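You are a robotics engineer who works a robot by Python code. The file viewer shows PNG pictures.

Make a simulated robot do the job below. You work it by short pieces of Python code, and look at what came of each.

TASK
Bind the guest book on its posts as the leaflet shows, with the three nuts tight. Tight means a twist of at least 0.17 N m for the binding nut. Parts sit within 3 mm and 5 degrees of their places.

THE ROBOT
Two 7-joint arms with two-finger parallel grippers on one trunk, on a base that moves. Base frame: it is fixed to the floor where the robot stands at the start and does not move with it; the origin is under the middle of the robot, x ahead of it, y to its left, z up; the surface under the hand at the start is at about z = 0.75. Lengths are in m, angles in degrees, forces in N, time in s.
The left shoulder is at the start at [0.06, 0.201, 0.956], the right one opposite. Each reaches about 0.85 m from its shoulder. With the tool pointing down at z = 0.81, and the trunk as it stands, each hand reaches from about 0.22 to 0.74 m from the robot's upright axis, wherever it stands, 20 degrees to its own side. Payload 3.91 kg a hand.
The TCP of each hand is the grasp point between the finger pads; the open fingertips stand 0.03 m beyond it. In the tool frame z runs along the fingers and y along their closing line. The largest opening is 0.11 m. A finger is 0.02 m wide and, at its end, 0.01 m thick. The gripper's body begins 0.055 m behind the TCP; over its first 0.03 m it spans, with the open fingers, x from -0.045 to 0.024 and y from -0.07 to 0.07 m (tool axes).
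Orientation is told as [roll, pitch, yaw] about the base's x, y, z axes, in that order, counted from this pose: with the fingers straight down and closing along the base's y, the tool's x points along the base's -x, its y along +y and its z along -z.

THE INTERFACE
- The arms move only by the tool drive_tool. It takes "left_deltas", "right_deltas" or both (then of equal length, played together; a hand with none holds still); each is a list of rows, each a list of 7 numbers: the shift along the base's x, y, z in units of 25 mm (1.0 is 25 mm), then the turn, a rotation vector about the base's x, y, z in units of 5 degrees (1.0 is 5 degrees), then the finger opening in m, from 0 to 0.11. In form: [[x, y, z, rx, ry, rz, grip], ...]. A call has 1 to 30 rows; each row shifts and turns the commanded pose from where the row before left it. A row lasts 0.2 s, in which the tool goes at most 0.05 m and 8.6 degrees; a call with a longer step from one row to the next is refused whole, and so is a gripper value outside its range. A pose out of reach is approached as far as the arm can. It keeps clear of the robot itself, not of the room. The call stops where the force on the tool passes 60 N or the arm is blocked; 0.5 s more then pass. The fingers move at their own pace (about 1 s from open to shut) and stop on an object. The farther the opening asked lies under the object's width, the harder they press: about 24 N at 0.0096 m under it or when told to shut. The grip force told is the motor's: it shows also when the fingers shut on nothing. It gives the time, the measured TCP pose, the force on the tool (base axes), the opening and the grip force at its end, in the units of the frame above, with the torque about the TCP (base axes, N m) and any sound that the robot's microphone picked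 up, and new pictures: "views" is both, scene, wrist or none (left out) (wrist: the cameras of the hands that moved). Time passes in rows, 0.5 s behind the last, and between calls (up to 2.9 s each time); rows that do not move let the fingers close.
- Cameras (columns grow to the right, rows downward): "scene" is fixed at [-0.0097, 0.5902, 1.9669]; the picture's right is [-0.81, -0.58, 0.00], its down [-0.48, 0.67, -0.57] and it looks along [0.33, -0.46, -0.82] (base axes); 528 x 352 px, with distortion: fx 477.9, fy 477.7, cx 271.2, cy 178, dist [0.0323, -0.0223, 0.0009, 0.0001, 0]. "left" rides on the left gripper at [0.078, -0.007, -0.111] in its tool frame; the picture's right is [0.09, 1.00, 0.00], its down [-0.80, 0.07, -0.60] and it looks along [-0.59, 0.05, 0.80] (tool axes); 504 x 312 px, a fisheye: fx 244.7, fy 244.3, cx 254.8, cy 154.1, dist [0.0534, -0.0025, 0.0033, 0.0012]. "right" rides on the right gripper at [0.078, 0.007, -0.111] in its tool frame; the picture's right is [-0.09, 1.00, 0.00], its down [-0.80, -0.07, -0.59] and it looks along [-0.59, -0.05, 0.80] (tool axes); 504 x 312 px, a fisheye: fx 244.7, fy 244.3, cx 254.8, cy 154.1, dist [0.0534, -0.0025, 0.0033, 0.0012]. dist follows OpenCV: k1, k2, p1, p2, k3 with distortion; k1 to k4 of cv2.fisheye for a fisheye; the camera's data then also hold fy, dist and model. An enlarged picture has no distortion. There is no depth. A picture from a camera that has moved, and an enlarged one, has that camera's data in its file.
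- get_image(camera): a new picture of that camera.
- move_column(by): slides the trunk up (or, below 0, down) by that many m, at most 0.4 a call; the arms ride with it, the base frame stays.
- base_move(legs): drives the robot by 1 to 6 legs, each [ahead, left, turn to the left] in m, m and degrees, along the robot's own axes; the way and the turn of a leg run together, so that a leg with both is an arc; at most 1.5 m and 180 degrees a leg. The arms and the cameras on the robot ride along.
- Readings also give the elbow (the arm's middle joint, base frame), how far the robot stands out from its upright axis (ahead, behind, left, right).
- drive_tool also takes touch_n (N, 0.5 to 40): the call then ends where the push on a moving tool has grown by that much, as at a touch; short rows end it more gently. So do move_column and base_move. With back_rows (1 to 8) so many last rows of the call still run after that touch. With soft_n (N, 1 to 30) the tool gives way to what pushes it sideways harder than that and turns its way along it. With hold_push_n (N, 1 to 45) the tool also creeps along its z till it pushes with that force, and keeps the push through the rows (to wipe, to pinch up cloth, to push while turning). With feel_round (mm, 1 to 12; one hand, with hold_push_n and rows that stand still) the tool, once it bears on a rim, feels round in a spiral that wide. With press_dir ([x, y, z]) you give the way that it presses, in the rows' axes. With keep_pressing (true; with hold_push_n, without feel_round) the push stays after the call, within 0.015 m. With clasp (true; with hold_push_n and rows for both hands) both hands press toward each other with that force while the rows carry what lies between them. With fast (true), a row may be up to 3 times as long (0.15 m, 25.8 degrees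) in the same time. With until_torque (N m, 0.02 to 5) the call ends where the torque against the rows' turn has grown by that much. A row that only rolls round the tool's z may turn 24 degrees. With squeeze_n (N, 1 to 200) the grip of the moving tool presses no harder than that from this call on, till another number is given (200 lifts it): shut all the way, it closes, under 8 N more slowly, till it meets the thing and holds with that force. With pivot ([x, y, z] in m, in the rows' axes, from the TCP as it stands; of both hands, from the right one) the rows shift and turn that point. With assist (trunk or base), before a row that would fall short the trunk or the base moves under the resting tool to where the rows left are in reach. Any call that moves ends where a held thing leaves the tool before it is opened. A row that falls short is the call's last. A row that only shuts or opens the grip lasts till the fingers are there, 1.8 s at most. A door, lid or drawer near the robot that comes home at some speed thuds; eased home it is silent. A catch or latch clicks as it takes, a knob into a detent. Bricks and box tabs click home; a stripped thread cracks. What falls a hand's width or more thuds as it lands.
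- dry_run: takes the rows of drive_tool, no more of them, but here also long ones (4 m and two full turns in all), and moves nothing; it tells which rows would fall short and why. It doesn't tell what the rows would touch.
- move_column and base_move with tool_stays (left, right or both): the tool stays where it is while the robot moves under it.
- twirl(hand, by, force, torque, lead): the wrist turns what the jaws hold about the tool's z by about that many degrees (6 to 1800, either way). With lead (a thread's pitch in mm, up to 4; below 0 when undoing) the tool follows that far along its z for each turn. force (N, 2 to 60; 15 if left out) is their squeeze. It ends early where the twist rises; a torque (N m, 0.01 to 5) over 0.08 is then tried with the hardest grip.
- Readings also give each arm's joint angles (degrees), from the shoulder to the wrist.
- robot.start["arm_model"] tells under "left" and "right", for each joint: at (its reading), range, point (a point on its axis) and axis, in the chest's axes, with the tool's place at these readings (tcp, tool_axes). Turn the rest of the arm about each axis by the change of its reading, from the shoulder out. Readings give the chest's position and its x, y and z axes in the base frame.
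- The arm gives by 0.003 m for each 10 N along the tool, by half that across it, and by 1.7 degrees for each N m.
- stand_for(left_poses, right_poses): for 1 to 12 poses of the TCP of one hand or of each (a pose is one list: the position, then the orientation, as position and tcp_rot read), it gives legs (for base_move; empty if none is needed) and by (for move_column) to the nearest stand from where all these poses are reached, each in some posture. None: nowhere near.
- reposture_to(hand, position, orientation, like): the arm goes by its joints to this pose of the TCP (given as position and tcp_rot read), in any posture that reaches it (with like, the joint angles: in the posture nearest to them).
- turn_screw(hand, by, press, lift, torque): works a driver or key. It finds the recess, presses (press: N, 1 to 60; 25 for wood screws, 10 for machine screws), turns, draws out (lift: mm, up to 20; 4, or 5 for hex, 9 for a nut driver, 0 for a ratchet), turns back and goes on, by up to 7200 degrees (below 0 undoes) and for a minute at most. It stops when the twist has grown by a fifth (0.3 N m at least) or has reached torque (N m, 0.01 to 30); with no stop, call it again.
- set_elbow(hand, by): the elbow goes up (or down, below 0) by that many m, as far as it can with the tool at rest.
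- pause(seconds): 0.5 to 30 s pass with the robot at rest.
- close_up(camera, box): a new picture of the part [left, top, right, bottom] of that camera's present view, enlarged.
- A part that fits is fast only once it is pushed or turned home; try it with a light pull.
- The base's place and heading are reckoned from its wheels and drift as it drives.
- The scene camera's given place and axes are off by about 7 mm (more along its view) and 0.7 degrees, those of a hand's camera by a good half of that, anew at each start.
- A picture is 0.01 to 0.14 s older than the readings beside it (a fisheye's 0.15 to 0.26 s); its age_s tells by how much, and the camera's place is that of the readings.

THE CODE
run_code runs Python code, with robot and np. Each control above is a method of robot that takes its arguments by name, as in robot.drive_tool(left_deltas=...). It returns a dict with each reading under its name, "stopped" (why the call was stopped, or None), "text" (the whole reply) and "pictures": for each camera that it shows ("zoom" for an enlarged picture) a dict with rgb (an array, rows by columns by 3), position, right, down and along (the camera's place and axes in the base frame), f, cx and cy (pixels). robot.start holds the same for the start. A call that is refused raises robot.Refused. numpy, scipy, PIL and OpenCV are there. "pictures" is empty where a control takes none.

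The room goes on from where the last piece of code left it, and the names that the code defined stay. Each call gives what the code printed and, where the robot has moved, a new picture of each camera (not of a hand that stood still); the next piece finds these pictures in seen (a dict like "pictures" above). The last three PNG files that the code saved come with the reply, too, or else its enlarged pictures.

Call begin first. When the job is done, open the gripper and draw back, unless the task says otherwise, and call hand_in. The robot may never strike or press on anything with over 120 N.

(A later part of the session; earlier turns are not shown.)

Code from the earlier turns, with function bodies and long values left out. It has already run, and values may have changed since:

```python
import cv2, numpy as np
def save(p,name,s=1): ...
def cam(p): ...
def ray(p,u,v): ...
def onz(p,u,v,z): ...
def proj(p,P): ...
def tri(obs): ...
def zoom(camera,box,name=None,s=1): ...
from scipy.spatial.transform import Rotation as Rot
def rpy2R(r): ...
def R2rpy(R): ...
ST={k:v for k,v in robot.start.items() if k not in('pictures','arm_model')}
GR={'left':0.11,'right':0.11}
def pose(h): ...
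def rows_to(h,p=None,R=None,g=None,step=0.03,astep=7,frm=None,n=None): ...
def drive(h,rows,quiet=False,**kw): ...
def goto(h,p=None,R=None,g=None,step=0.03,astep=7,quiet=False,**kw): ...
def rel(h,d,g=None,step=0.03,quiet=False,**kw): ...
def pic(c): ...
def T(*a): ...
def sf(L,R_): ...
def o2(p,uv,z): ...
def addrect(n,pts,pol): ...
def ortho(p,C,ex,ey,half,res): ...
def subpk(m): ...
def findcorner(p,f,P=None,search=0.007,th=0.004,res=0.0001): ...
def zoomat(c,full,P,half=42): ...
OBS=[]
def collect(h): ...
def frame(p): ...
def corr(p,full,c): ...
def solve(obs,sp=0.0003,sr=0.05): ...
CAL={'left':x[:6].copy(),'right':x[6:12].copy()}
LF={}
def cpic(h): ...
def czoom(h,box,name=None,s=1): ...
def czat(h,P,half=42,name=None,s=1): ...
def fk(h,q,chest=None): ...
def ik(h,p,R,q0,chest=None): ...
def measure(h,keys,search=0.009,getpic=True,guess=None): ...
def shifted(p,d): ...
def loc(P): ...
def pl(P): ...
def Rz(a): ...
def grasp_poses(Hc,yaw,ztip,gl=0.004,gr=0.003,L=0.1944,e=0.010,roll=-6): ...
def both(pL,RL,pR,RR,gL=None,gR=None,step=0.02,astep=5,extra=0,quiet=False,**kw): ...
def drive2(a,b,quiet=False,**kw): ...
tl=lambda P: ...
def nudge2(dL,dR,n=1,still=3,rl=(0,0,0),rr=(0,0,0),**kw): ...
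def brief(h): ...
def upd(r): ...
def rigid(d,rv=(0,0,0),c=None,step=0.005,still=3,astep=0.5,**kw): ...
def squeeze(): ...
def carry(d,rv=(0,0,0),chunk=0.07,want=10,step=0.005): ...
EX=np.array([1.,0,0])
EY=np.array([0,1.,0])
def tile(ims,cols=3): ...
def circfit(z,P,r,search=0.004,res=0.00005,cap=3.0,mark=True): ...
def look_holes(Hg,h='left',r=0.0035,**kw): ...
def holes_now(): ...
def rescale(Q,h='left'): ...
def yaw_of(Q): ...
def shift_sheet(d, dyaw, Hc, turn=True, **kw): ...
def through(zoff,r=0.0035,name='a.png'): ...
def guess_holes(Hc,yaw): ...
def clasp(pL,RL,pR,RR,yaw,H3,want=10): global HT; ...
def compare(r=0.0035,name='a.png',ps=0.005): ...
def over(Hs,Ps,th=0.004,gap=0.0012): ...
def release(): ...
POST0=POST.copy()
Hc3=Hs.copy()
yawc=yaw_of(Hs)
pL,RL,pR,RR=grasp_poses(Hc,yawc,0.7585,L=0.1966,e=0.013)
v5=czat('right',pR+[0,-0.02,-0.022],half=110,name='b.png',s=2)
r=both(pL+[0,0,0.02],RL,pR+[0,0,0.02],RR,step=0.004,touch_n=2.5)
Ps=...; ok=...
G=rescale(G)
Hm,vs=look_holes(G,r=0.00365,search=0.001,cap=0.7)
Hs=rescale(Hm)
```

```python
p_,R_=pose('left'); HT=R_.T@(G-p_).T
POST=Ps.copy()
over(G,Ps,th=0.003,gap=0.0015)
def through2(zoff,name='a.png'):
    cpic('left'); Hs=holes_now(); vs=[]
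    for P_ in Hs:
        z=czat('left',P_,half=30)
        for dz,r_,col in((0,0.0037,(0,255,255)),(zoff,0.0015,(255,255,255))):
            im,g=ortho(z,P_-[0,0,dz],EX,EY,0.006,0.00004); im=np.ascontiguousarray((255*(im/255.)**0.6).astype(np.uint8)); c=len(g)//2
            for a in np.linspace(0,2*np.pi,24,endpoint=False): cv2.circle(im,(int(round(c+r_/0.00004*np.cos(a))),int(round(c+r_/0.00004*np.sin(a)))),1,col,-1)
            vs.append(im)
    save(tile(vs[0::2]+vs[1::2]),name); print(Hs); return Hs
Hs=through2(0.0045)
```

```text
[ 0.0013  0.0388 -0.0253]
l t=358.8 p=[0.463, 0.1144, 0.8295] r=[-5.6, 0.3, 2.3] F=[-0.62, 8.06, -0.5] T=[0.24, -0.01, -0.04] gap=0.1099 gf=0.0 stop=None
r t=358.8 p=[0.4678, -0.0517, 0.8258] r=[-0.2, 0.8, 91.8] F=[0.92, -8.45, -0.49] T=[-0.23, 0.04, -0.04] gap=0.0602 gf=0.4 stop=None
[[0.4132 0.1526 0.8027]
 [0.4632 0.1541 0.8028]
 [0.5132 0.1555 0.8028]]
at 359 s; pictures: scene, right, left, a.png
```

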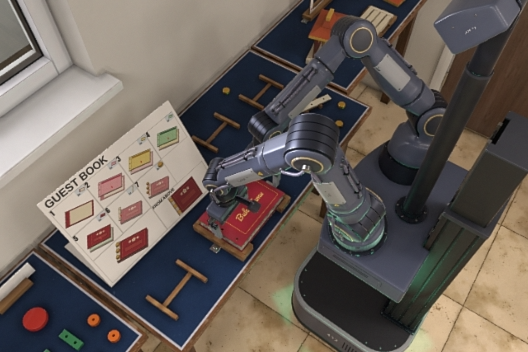

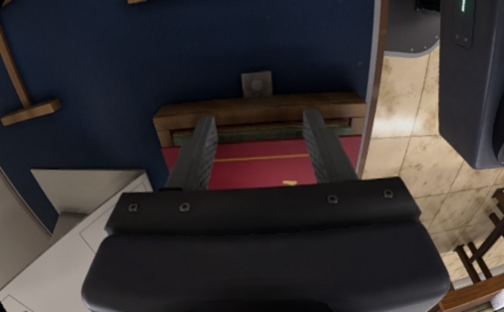

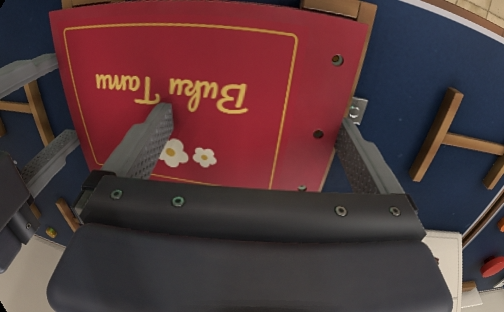

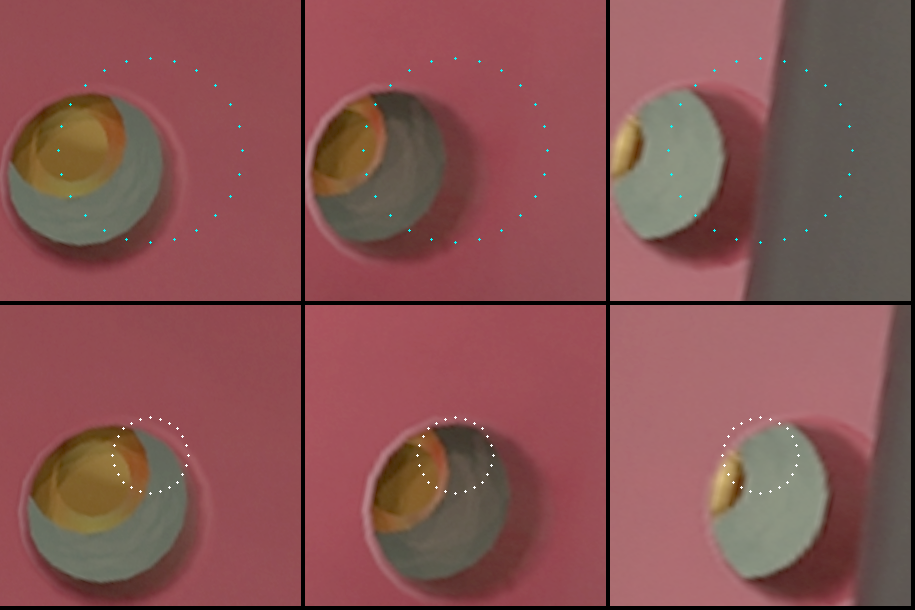

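```python
def setHT(G):
    global HC
    c=corr(LF['left'],LF['left'],CAL['left']); HC=frame(c).T@(G-c['position']).T
def holes_cam():
    c=corr(LF['left'],LF['left'],CAL['left']); return (frame(c)@HC).T+c['position']
G=rescale(Hs+np.array([[-2.3,1.05,0],[-2.85,1.05,0],[-2.6,1.0,0]])/1000); setHT(G)
holes_now_old=holes_now; holes_now=holes_cam
nudge2([0.0001,-0.0005,0],[0.0001,0.0007,0],quiet=True)
r=rigid([0,0,-0.006],step=0.001,still=3,touch_n=2.5)
Hs=through2(-0.0015)
```

```text
l t=361.7 p=[0.4615, 0.1144, 0.8249] r=[-5.5, 0.2, 2.3] F=[-0.33, 10.8, -0.26] T=[0.28, 0.03, -0.08] gap=0.1099 gf=0.4 stop=None
r t=361.7 p=[0.4672, -0.0516, 0.8201] r=[-0.2, 1.0, 91.9] F=[0.66, -11.09, -0.58] T=[-0.28, 0.0, 0.05] gap=0.0602 gf=0.6 stop=None
[[0.4105 0.1529 0.7973]
 [0.4601 0.1544 0.7974]
 [0.5105 0.1558 0.7974]]
at 362 s; pictures: scene, right, left, a.png
```

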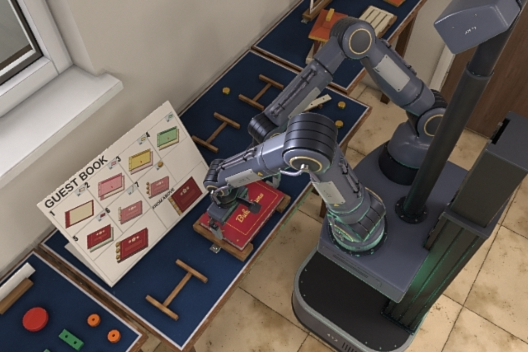

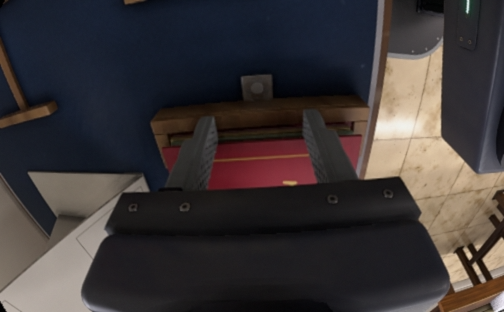

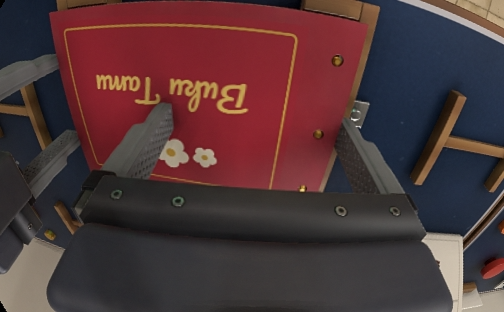

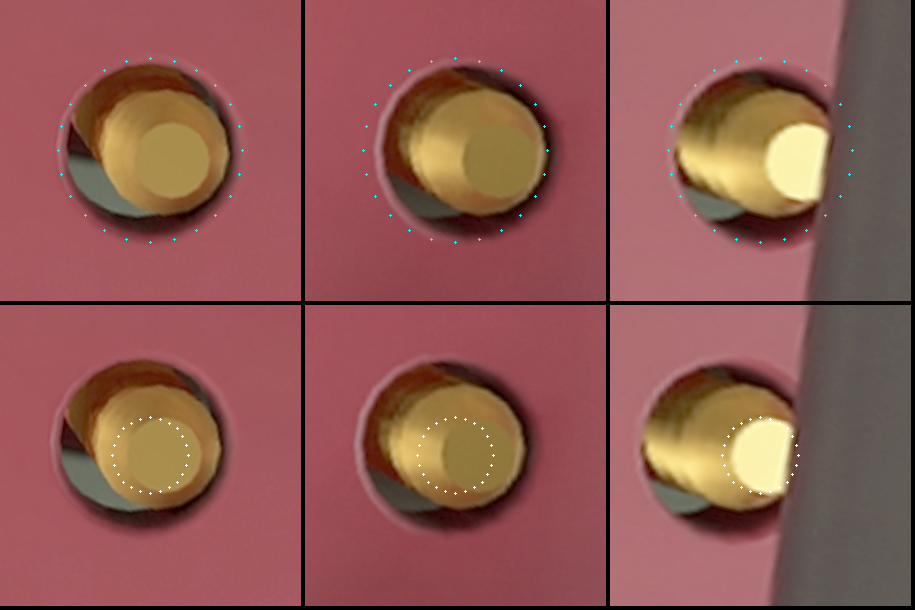

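```python
rigid([0.0003,0,0],quiet=True)
r=rigid([0,0,-0.009],step=0.001,still=3,touch_n=2.5)
release()
cpic('left'); v=czat('left',[0.458,0.06,0.775],half=125,name='a.png',s=2)
```

```text
l t=365.2 p=[0.461, 0.1148, 0.8158] r=[-5.5, 0.2, 2.3] F=[-0.64, 9.4, -0.37] T=[0.29, -0.02, -0.04] gap=0.1099 gf=0.2 stop=None
r t=365.2 p=[0.4667, -0.0507, 0.8107] r=[-0.2, 0.9, 91.9] F=[0.32, -9.9, -0.14] T=[-0.27, -0.03, 0.03] gap=0.0602 gf=0.2 stop=None
l t=367.9 p=[0.4619, 0.114, 0.8148] r=[-6.1, 0.4, 2.3] F=[0.03, 1.04, -0.42] T=[0.0, -0.02, -0.02] gap=0.1099 gf=0.0 stop=None
r t=367.9 p=[0.4671, -0.0541, 0.8117] r=[-0.3, 0.2, 91.9] F=[-0.18, -0.92, -0.2] T=[-0.02, 0.01, 0.0] gap=0.0602 gf=0.8 stop=None
l t=371.1 p=[0.461, 0.1176, 0.8165] r=[-6.1, 0.4, 2.3] F=[-0.01, -0.12, 0.01] T=[0.0, 0.0, 0.04] gap=0.1099 gf=0.0 stop=None
r t=371.1 p=[0.4674, -0.0583, 0.8109] r=[-0.3, 0.2, 91.9] F=[0.11, -0.06, 0.05] T=[-0.03, -0.01, 0.01] gap=0.0598 gf=0.1 stop=None
[]
l t=373.8 p=[0.4603, 0.1176, 0.8849] r=[-6.1, 0.4, 2.3] F=[0.31, -0.04, -0.1] T=[0.0, -0.01, -0.01] gap=0.1099 gf=0.1 stop=None
r t=373.8 p=[0.467, -0.0582, 0.8819] r=[-0.3, 0.2, 91.9] F=[-0.07, -0.11, -0.15] T=[0.0, 0.01, 0.01] gap=0.0598 gf=0.0 stop=None
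at 374 s; pictures: scene, right, left, a.png
```

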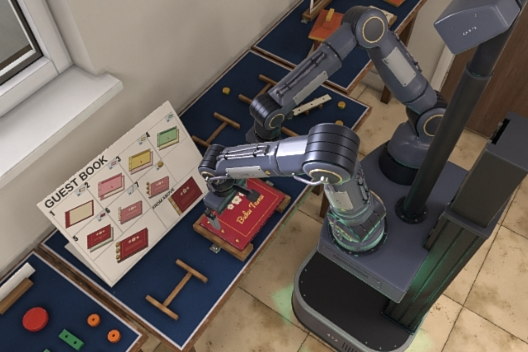

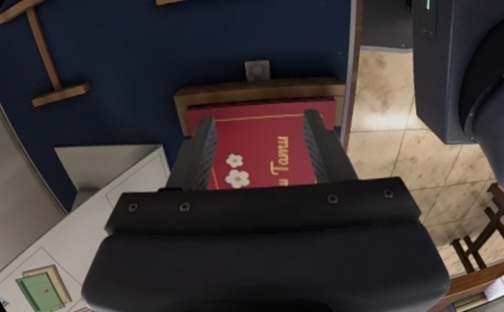

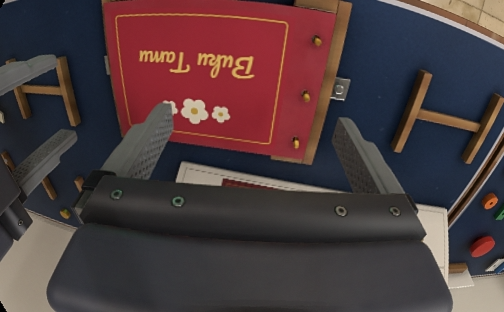

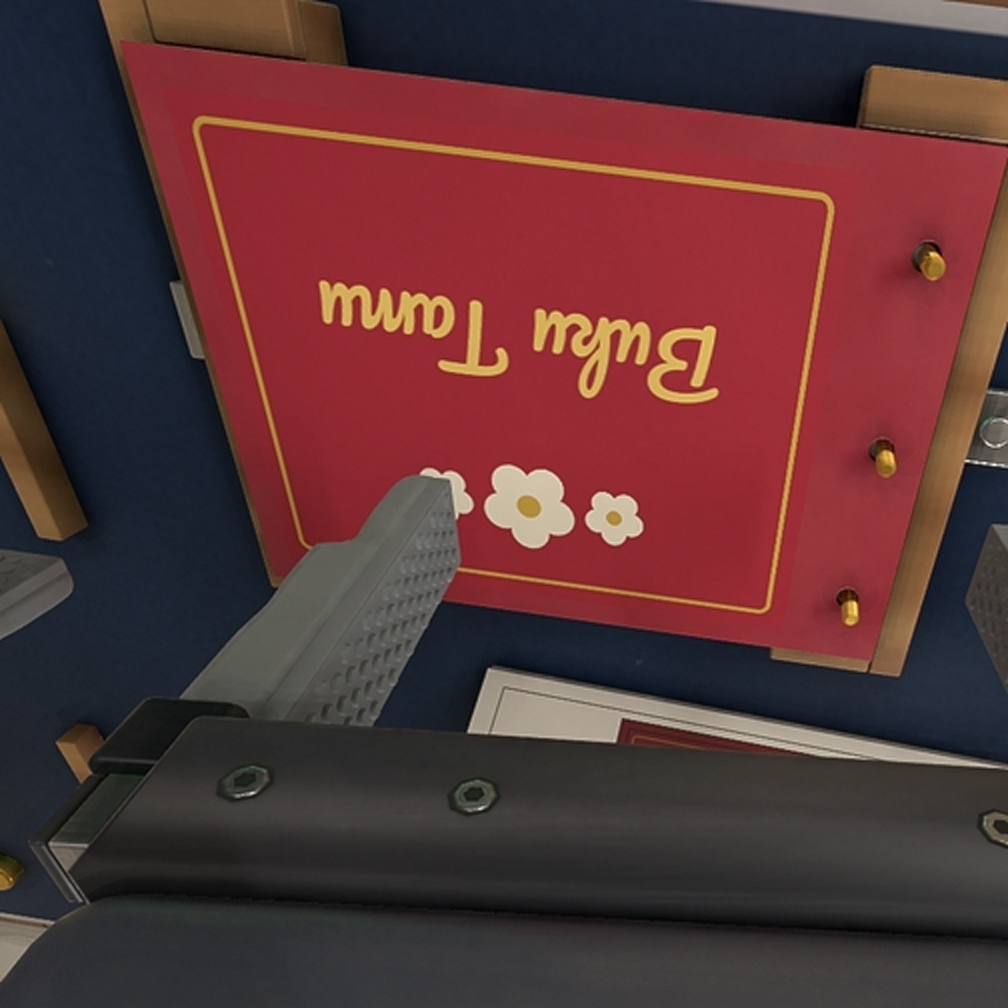

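```python
goto('left',[0.42,0.30,0.95],rpy2R([0,0,0]),quiet=True)
goto('right',[0.50,-0.25,0.92],rpy2R([0,0,80]),g=0.05,quiet=True)
goto('right',[0.545,-0.405,0.85],rpy2R([0,0,68]),step=0.02)
upd(robot.pause(seconds=0.5))
cpic('right'); v5=czat('right',[0.545,-0.405,0.765],half=100,name='a.png',s=2)
```

```text
r t=379.7 p=[0.5449, -0.4059, 0.8498] r=[-0.1, 0.2, 68.0] F=[0.8, 0.4, -0.3] T=[-0.04, -0.02, 0.01] gap=0.0498 gf=0.0 stop=None
at 380 s; pictures: scene, right, left, a.png
```

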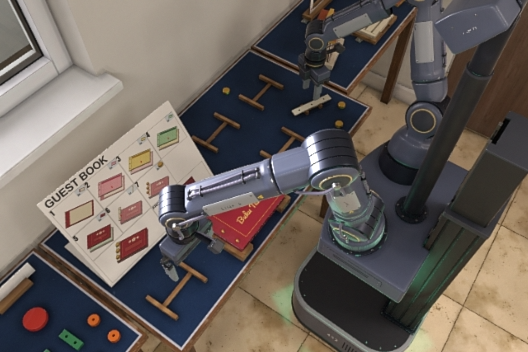

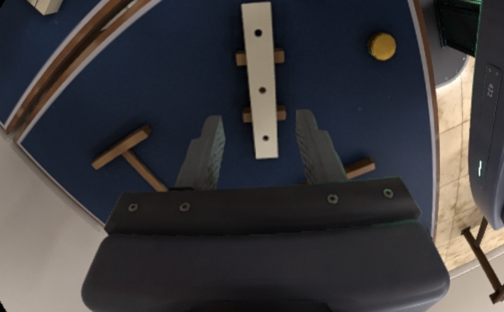

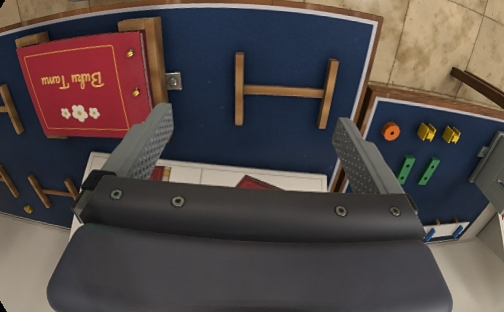

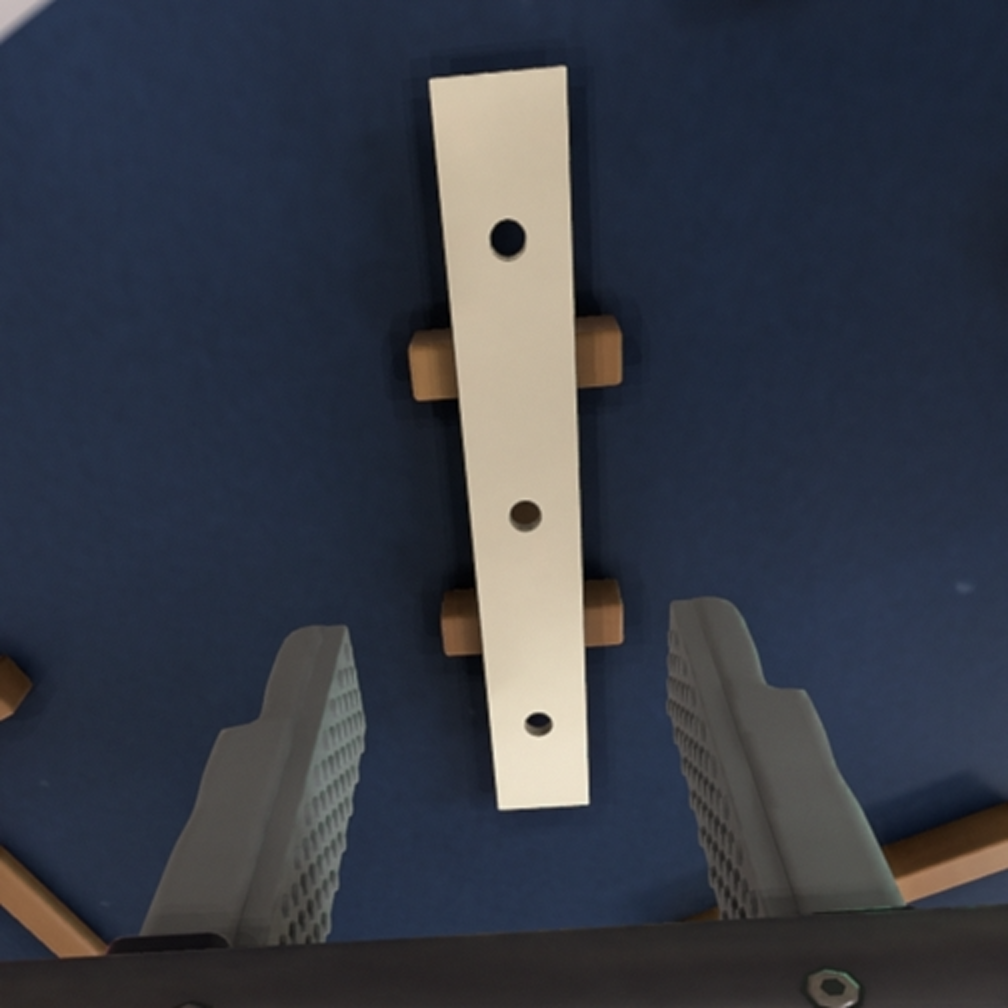

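```python
G=np.array([o2(v5,u,0.765) for u in[(507,240),(525,516),(538,724)]])
Hm,vs=look_holes(G,h='right',search=0.002,r=0.0033); Hs=rescale(Hm,'right'); yaws=yaw_of(Hs); print(Hs,yaws); save(tile(vs),'a.png')
print([np.round(Rz(-yaws)@(o2(v5,u,Hs[1,2])-Hs[1])*1000,1) for u in[(429,79),(566,67),(589,804),(498,809)]])
Rs=rpy2R([0,0,yaws]); ps=Hs[1]+Rz(yaws)@np.array([0.004,0,0]); ps[2]=0.791
goto('right',ps+[0,0,0.015],Rs,g=0.04,step=0.015,quiet=True)
goto('right',ps,Rs,step=0.003,touch_n=3)
goto('right',ps,Rs,quiet=True)
cpic('right'); v6=czat('right',Hs[1],half=100,name='b.png',s=2); print(brief('right'))
```

```text
[ 0.5194 -0.4537  0.765 ] 0.99
  [ 0.5385 -0.4072  0.765 ] 0.99
  [ 0.5576 -0.3608  0.765 ] 1.0
[[ 0.5193 -0.4539  0.766 ]
 [ 0.5384 -0.4076  0.766 ]
 [ 0.5573 -0.3614  0.766 ]] 67.66687595977423
[array([-74.2, -11. ,   0. ]), array([-74.,  11.,   0.]), array([73.7, 11. ,  0. ]), array([ 73.6, -11.3,   0. ])]
r t=382.7 p=[0.5415, -0.4043, 0.7907] r=[-0.2, 0.1, 67.5] F=[-0.8, 0.7, -0.5] T=[0.01, -0.01, -0.02] gap=0.0401 gf=0.0 stop=None
r t=383.2 p=[0.5377, -0.4043, 0.7899] r=[-0.2, 0.1, 67.5] F=[0.3, 0.1, -0.5] T=[0.02, 0.03, -0.01] gap=0.0401 gf=0.0 stop=None
at 383 s; pictures: scene, right, a.png, b.png
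```

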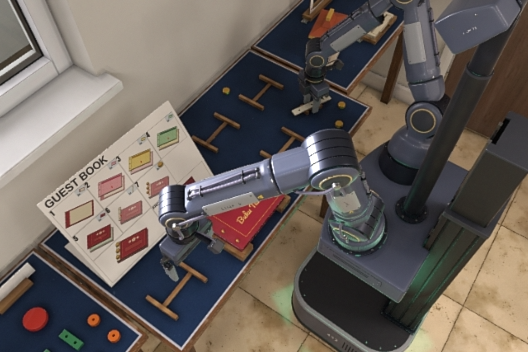

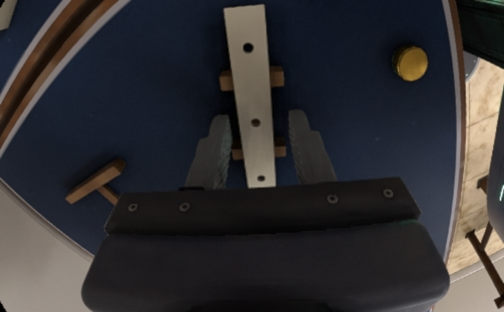

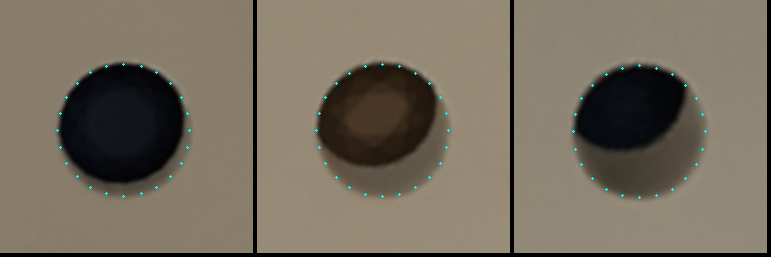

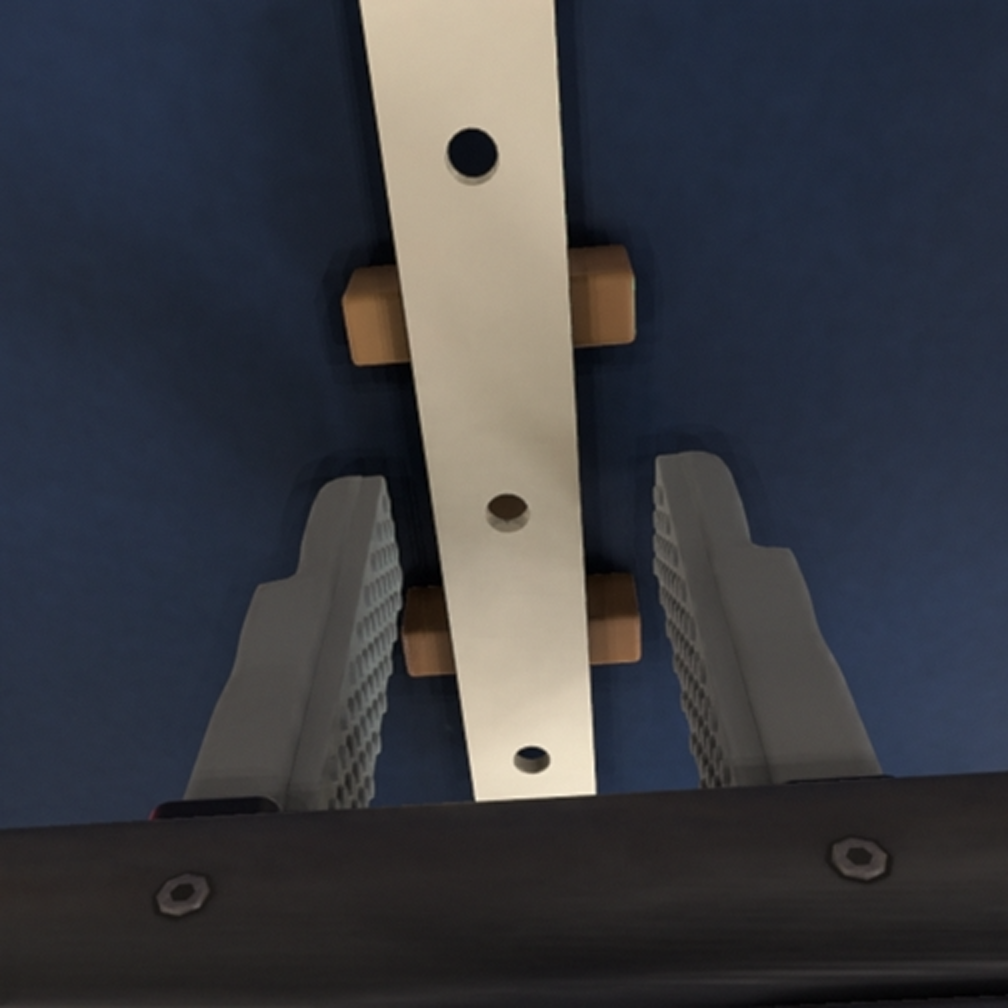

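```python
MT={}
for h in('left','right'):
    vs_={o['v']:o for o in OBS if o['h']==h}.values()
    ts=np.array([o['pose'][1].T@(o['full']['position']-o['pose'][0]) for o in vs_]); Rs_=Rot.from_matrix([o['pose'][1].T@frame(o['full']) for o in vs_])
    MT[h]=(np.median(ts,0),Rs_.mean().as_matrix()); print(h,ts.mean(0),np.median(ts,0),ts.std(0),np.degrees((Rs_*Rs_.mean().inv()).magnitude()).round(2))
def toolpic(h):
    F=frame(LF[h]); R_=F@MT[h][1].T; return np.array(LF[h]['position'])-R_@MT[h][0],R_
p_,R_=toolpic('right'); print(p_,ST['right_position'])
Hm,vs=look_holes(Hs,h='right',search=0.004,r=0.0033); H2=rescale(Hm,'right'); print((H2-p_)@R_*1000)
for u_ in [(384,476),(655,457)]:
    o,d=ray(v6,u_[0]/2,u_[1]/2); ot=R_.T@(o-p_); dt=R_.T@d; print(ot+dt*(0.03-ot[2])/dt[2])
```

```text
left [ 0.0781 -0.0063 -0.111 ] [ 0.0781 -0.0063 -0.1108] [0.0009 0.0008 0.0007] [0.2  0.12 0.13 0.2  0.05 0.25 0.09 0.14 0.14]
right [ 0.0786  0.008  -0.1109] [ 0.0791  0.0082 -0.1108] [0.0012 0.0011 0.0005] [0.2  0.15 0.16 0.14 0.12 0.07 0.15 0.19 0.1  0.09]
[ 0.5382 -0.4026  0.7897] [0.5377, -0.4043, 0.7899]
  [ 0.5181 -0.4552  0.766 ] 0.94
  [ 0.5367 -0.4098  0.766 ] 0.89
  [ 0.5553 -0.3644  0.766 ] 1.0
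[[ 55.7446  -1.4841  26.3242]
 [  5.6721  -1.3327  26.3078]
 [-44.2549  -1.1937  26.2915]]
[ 0.0115 -0.0196  0.03  ]
[0.0112 0.0212 0.03  ]
at 383 s; pictures: 634_zoom.png, 635_zoom.png, 636_zoom.png
```

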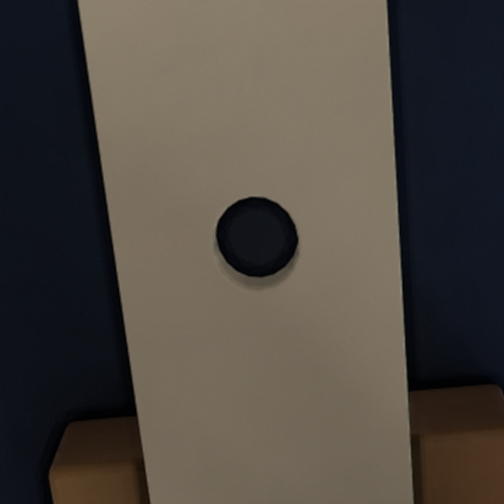

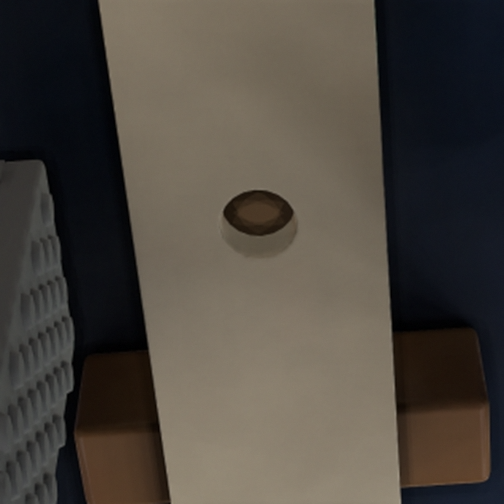

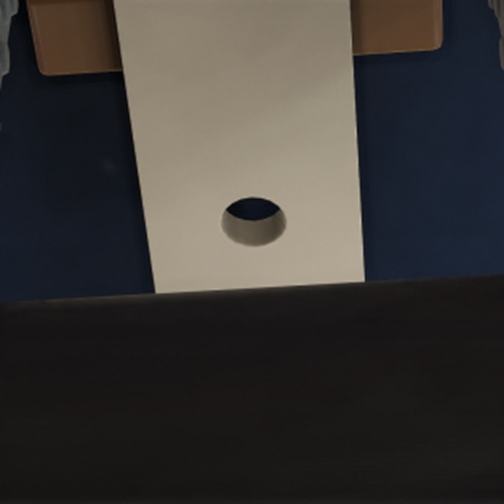

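```python
MT['right']=(np.array([0.078,0.007,-0.111]),MT['right'][1]);MT['left']=(np.array([0.078,-0.007,-0.111]),MT['left'][1])
def nudge(h,d=(0,0,0),rv=(0,0,0),n=1,still=3,g=None,**kw):
    g=GR[h] if g is None else g
    rows=[list(np.array(d,float)/n/0.025)+list(np.array(rv,float)/n/5)+[g]]*n+[[0]*6+[g]]*still
    return drive(h,rows,**kw)
nudge('right',R_@np.array([0,-0.0021,0.0015]),quiet=True)
nudge('right',g=0.028,still=1,quiet=True)
nudge('right',g=0.0,still=3,squeeze_n=15)
nudge('right',[0,0,0.02],n=5)
cpic('right'); p_,R_=toolpic('right')
G=(R_@np.array([[55.7,5.7,-44.3],[0,0,0],[24.8,24.8,24.8]])/1000).T+p_-R_@np.array([0.001,0,0])
Hm,vs=look_holes(G,h='right',search=0.003,r=0.0033); H2=rescale(Hm,'right'); print((H2-p_)@R_*1000); save(tile(vs),'a.png')
```

```text
r t=386.5 p=[0.5406, -0.404, 0.7882] r=[0.0, 0.1, 67.5] F=[0.42, -0.08, 0.32] T=[-0.01, -0.03, -0.03] gap=0.0217 gf=14.1 stop=None
r t=388.2 p=[0.5406, -0.4048, 0.8101] r=[0.0, 0.1, 67.5] F=[-0.17, -0.1, -0.76] T=[-0.01, -0.01, 0.03] gap=0.0217 gf=14.7 stop=None
  [ 0.5169 -0.4545  0.7852] 0.86
  [ 0.5363 -0.4081  0.7851] 0.71
  [ 0.5557 -0.3615  0.7849] 1.0
[[ 54.1698  -0.111   23.7008]
 [  4.2456  -0.3865  23.6992]
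 [-45.8297  -0.562   23.6974]]
at 388 s; pictures: scene, right, a.png
```

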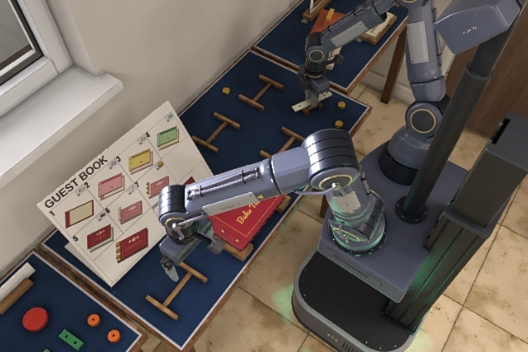

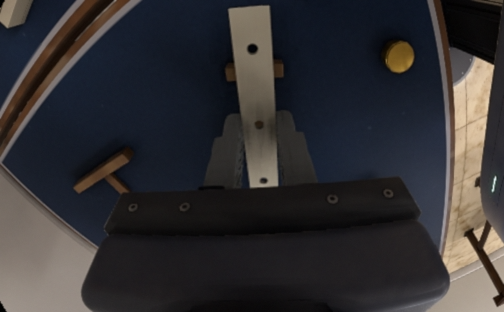

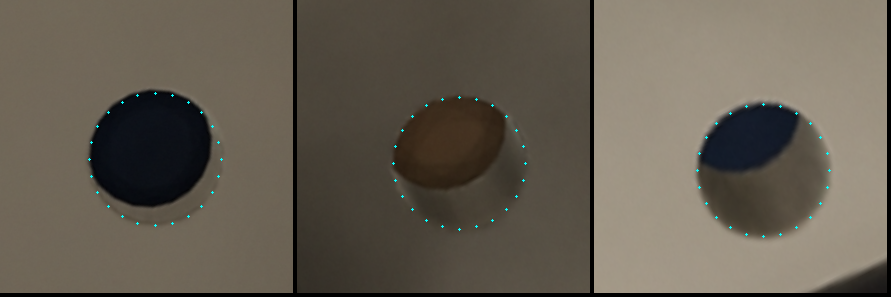

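```python
HTs=((H2-p_)@R_).T
goto('right',[0.50,-0.33,0.87],rpy2R([0,0,30]),step=0.015,astep=4,quiet=True)
goto('left',[0.38,0.22,0.98],rpy2R([0,0,0]),quiet=True)
upd(robot.base_move(legs=[[0,0.16,0]])); print(ST['robot x, y, heading'],ST['stopped'])
Rb=rpy2R([0,0,1.75])
goto('right',POST[1]+[0.003,-0.034,0.042],Rb,step=0.015,astep=4)
upd(robot.pause(seconds=0.5))
def holes_now():
    p_,R_=toolpic('right'); return (R_@HTs).T+p_
def compareR(r=0.0033,name='a.png',ps=0.005):
    cpic('right')
    Hm,vs=look_holes(holes_now(),h='right',r=r,search=0.002); Pm,vp=look_holes(POST,h='right',r=0.0015,search=ps); save(tile(vs+vp),name)
    Hs=rescale(Hm,'right');Ps=rescale(Pm,'right'); print('z',Hs[1,2],Ps[1,2],'yaw',yaw_of(Hs),yaw_of(Ps),'d',Ps.mean(0)-Hs.mean(0)); return Hs,Ps
Hs,Ps=compareR(ps=0.007)
```

```text
[0.1048, -0.0563, -0.2] None
r t=397.9 p=[0.4638, 0.1213, 0.8408] r=[-0.2, 0.2, 1.9] F=[-0.3, -0.5, -2.1] T=[0.02, -0.01, 0.02] gap=0.0217 gf=14.7 stop=None
  [0.4076 0.1197 0.8157] 0.97
  [0.4576 0.1209 0.8156] 0.91
  [0.5076 0.1222 0.8155] 1.0
  [0.4062 0.1467 0.7994] 0.65
  [0.4569 0.152  0.7994] 0.83
  [0.5079 0.1629 0.7994] -1
z 0.8157184275345984 0.8041019287716973 yaw 1.4783057088575535 9.063684125781934 d [-0.0029  0.032  -0.0116]
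at 398 s; pictures: scene, right, left, a.png
```

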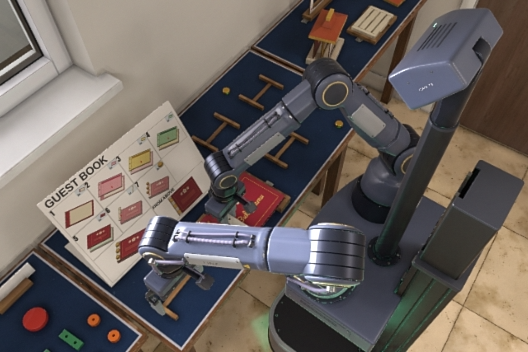

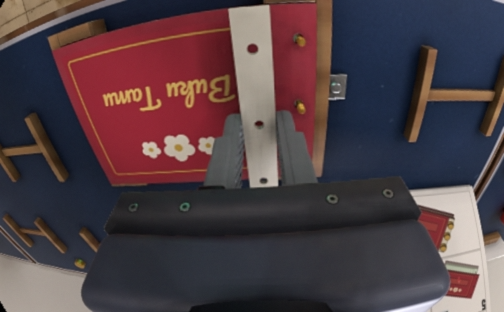

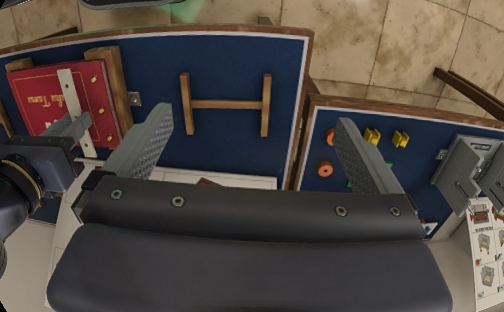

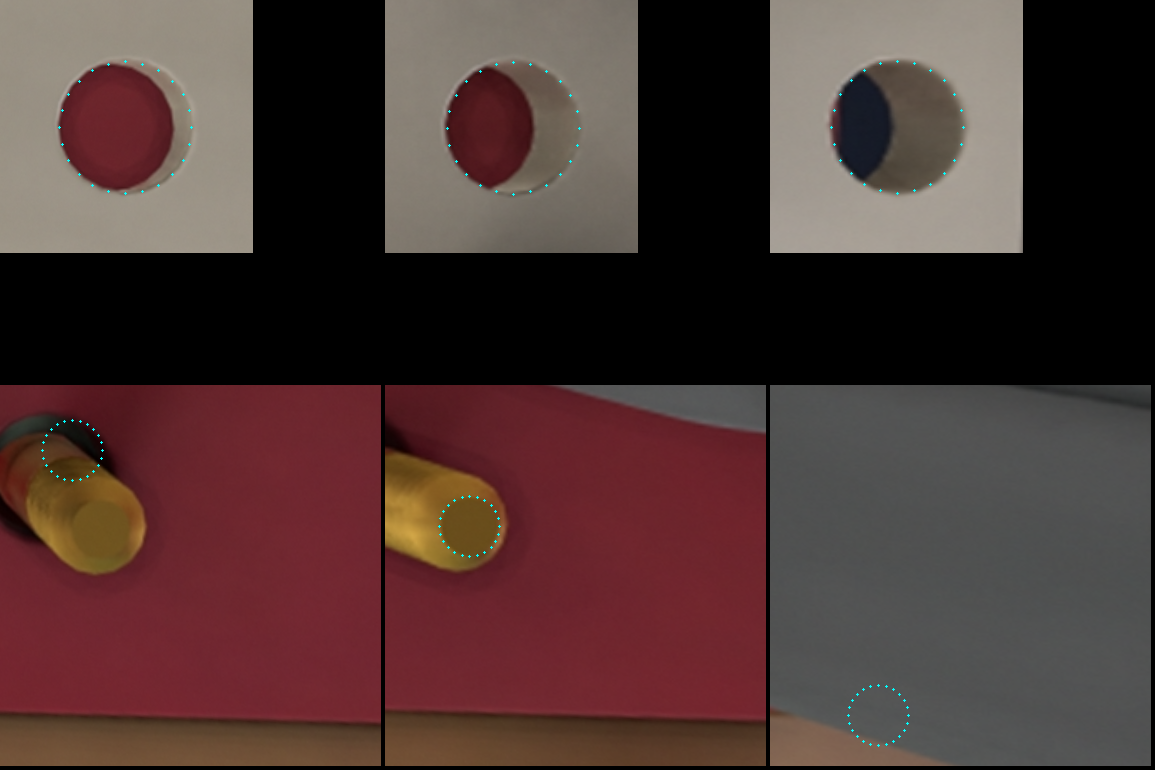

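```python
p_,R_=toolpic('right'); HTs=((Hs-p_)@R_).T
nudge('right',[0.0002,0.0313,0],rv=(0,0,0.25),n=6,still=1,quiet=True)
nudge('right',[0,0,-(0.8157-0.7982-0.004-0.0018)],n=4,still=4)
def through3(zoff,name='a.png'):
    cpic('right'); Hs=holes_now(); vs=[]
    for P_ in Hs:
        z=czat('right',P_,half=30)
        for dz,r_,col in((0,0.0034,(0,255,255)),(zoff,0.0015,(255,0,255))):
            im,g=ortho(z,P_-[0,0,dz],EX,EY,0.006,0.00004); im=np.ascontiguousarray((255*(im/255.)**0.6).astype(np.uint8)); c=len(g)//2
            for a in np.linspace(0,2*np.pi,24,endpoint=False): cv2.circle(im,(int(round(c+r_/0.00004*np.cos(a))),int(round(c+r_/0.00004*np.sin(a)))),1,col,-1)
            vs.append(im)
    save(tile(vs[0::2]+vs[1::2]),name); print(Hs,yaw_of(Hs)); return Hs
Hs=through3(0.0058)
```

```text
r t=401.8 p=[0.4631, 0.1543, 0.8291] r=[-0.3, 0.2, 1.9] F=[0.25, 0.08, -0.88] T=[0.02, -0.02, 0.02] gap=0.0217 gf=14.0 stop=None
[[0.408  0.1515 0.8062]
 [0.458  0.1528 0.8062]
 [0.508  0.1542 0.8062]] 1.568440213908002
at 402 s; pictures: scene, right, a.png
```

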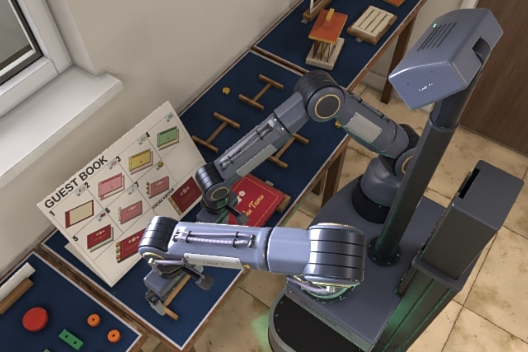

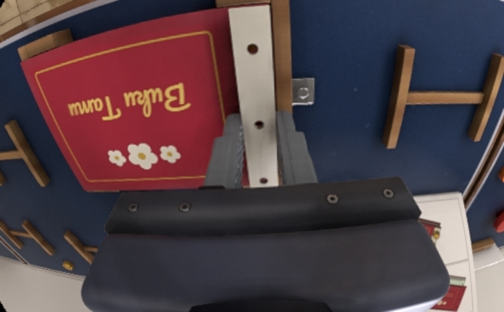

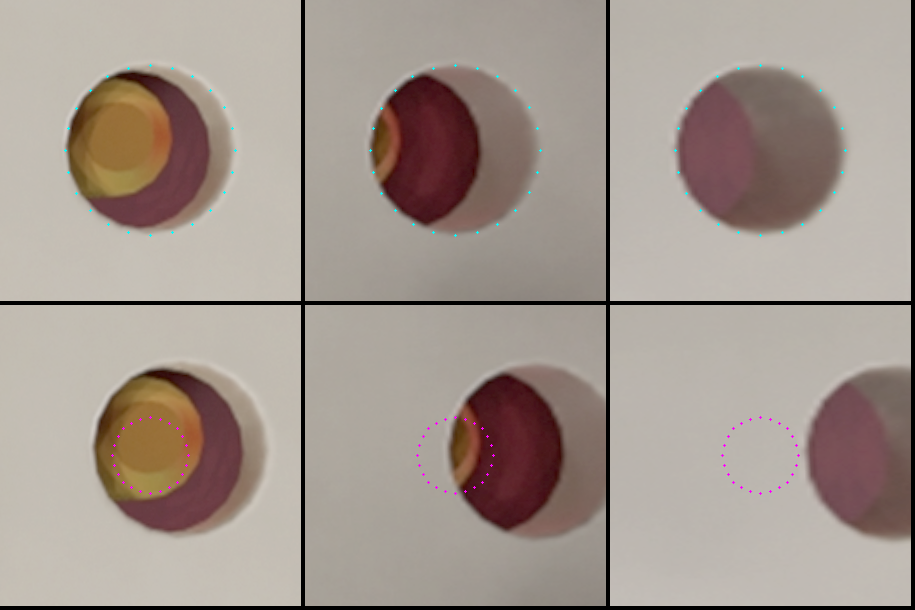

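```python
nudge('right',[0.0002,-0.0006,0],rv=(0,0,0.25),quiet=True)
nudge('right',[0,0,-0.009],n=9,touch_n=2.5)
Hs=through3(-0.0015)
```

```text
r t=405.3 p=[0.4646, 0.1526, 0.8203] r=[-0.3, 0.2, 1.9] F=[-0.27, -0.08, -0.86] T=[0.0, -0.01, 0.02] gap=0.0217 gf=14.9 stop=None
[[0.4091 0.151  0.7965]
 [0.4591 0.1523 0.7965]
 [0.5091 0.1537 0.7965]] 1.5199088535442455
at 405 s; pictures: scene, right, a.png
```

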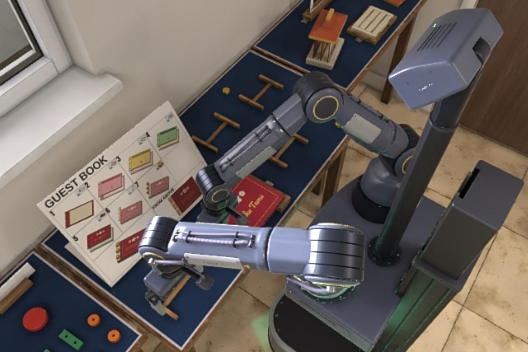

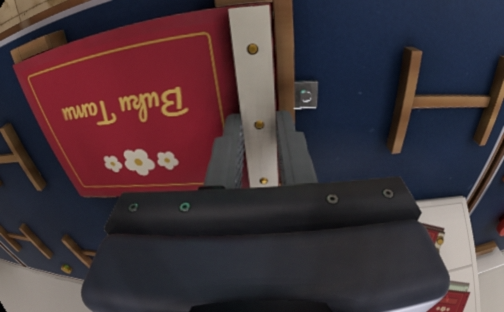

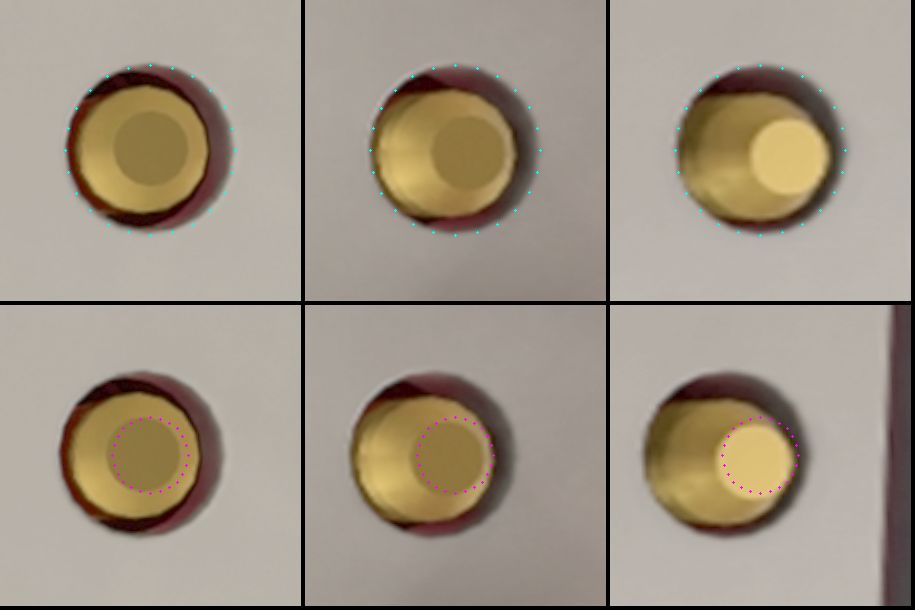

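```python
nudge('right',[-0.0002,0,-0.005],n=8,touch_n=2.0)
nudge('right',[0,0,0.0005],still=1,quiet=True)
nudge('right',g=0.03,still=4)
nudge('right',[0,0,0.05],n=6)
nudge('right',g=0.06,still=3,quiet=True)
cpic('right'); v=czat('right',POST[1]-[0,0,0.008],half=90,name='a.png',s=2)
```

```text
r t=406.8 p=[0.4648, 0.1535, 0.8189] r=[-0.3, 0.2, 1.9] F=[0.2, -0.5, -0.7] T=[0.06, 0.01, 0.02] gap=0.0217 gf=14.7 stop=stopped in row 5 (right hand): the force on the tool changed by as much as was asked; the commanded pose now lies on the row's line, as far along as the tool got
r t=409.2 p=[0.4644, 0.1524, 0.8193] r=[-0.3, 0.3, 1.9] F=[-0.26, 0.11, -0.06] T=[-0.02, 0.03, 0.0] gap=0.0298 gf=0.1 stop=None
r t=411.1 p=[0.464, 0.152, 0.8673] r=[-0.3, 0.2, 1.9] F=[0.17, 0.01, 0.27] T=[-0.04, 0.01, 0.0] gap=0.0298 gf=0.1 stop=None
at 413 s; pictures: scene, right, a.png
```

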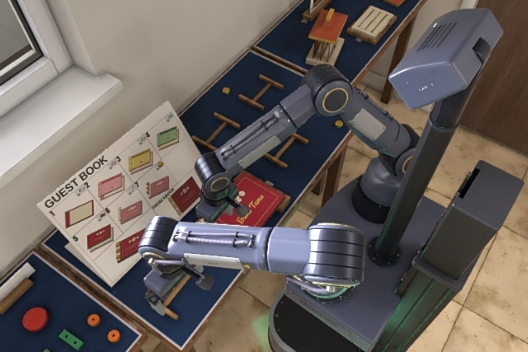

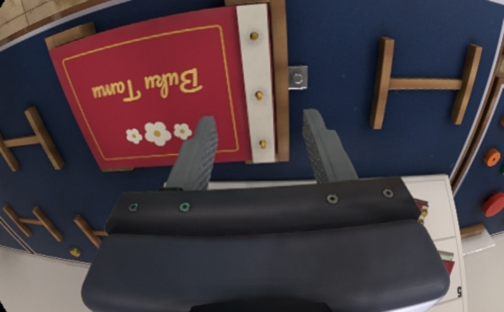

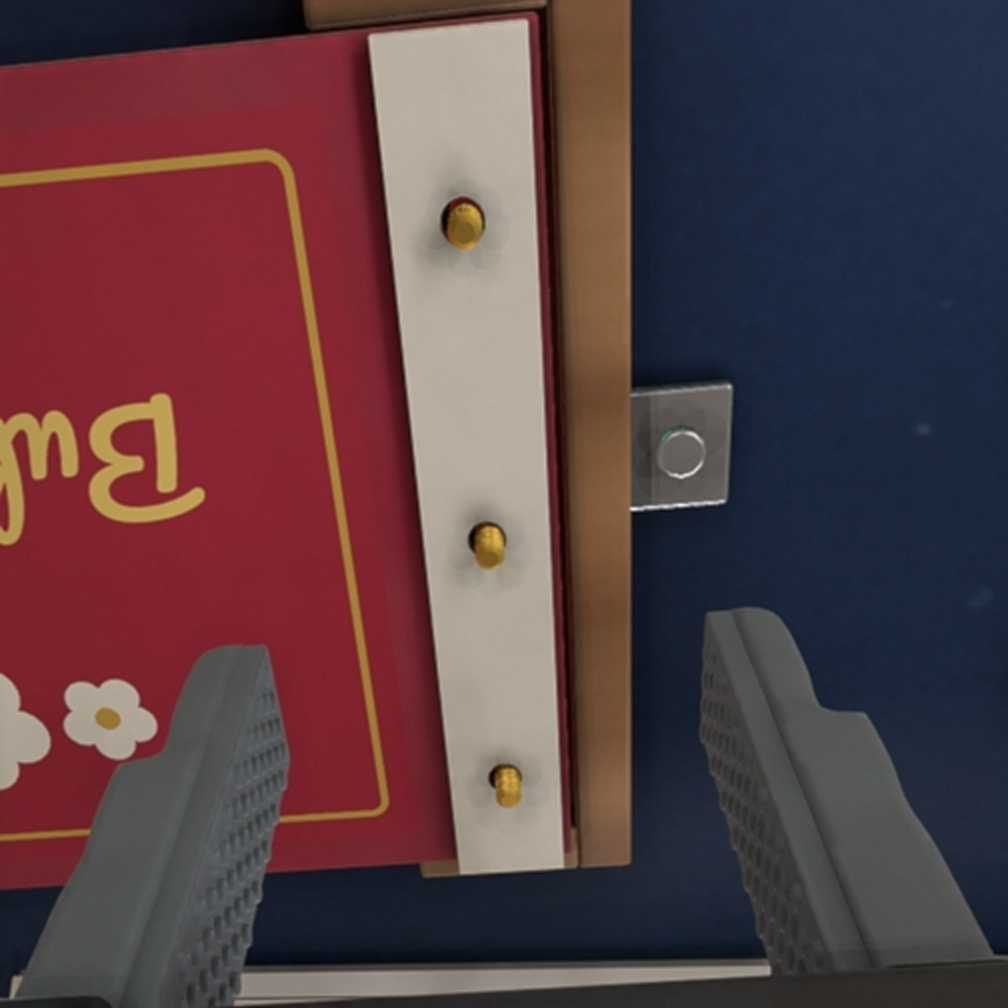

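```python
G=np.array([o2(v,u,0.7987) for u in[(465,229),(489,556),(509,797)]]); Pm,vp=look_holes(G,h='right',r=0.0015,search=0.0008); print(rescale(Pm,'right'),G); POST=Pm.copy()
goto('right',[0.45,0.0,0.90],Rb,quiet=True)
goto('right',[0.425,-0.39,0.84],rpy2R([0,0,0]),g=0.05)
RO=Rz(-90)@rpy2R([0,-48,0]); PO=np.array([0.458,0.30,0.805])
rows=rows_to('left',[0.458,0.32,0.90],rpy2R([0,0,-90])); rows+=rows_to('left',PO,RO,frm=(np.array([0.458,0.32,0.90]),rpy2R([0,0,-90])))
print(len(rows),robot.dry_run(left_deltas=[[float(x) for x in r] for r in rows])['text'])
upd(robot.pause(seconds=0.5))
cpic('right'); n1=czat('right',[0.42,-0.39,0.76],half=42,name='a.png',s=2); n1b=czat('right',[0.455,-0.465,0.76],half=42,name='b.png',s=2)
```

```text
[0.41   0.1517 0.7987] 0.79
  [0.4597 0.1532 0.7987] 0.84
  [0.5093 0.1547 0.7987] -1
[[0.4102 0.1517 0.7975]
 [0.4602 0.1532 0.7975]
 [0.5101 0.1547 0.7975]] [[0.4095 0.1518 0.7987]
 [0.4591 0.1531 0.7987]
 [0.5085 0.1548 0.7987]]
r t=418.1 p=[0.4272, -0.3906, 0.8411] r=[0.3, 0.2, 0.0] F=[0.1, 0.5, -0.1] T=[-0.01, -0.02, -0.01] gap=0.0505 gf=0.1 stop=None
20 every row is in reach
at 419 s; pictures: scene, right, a.png, b.png
```

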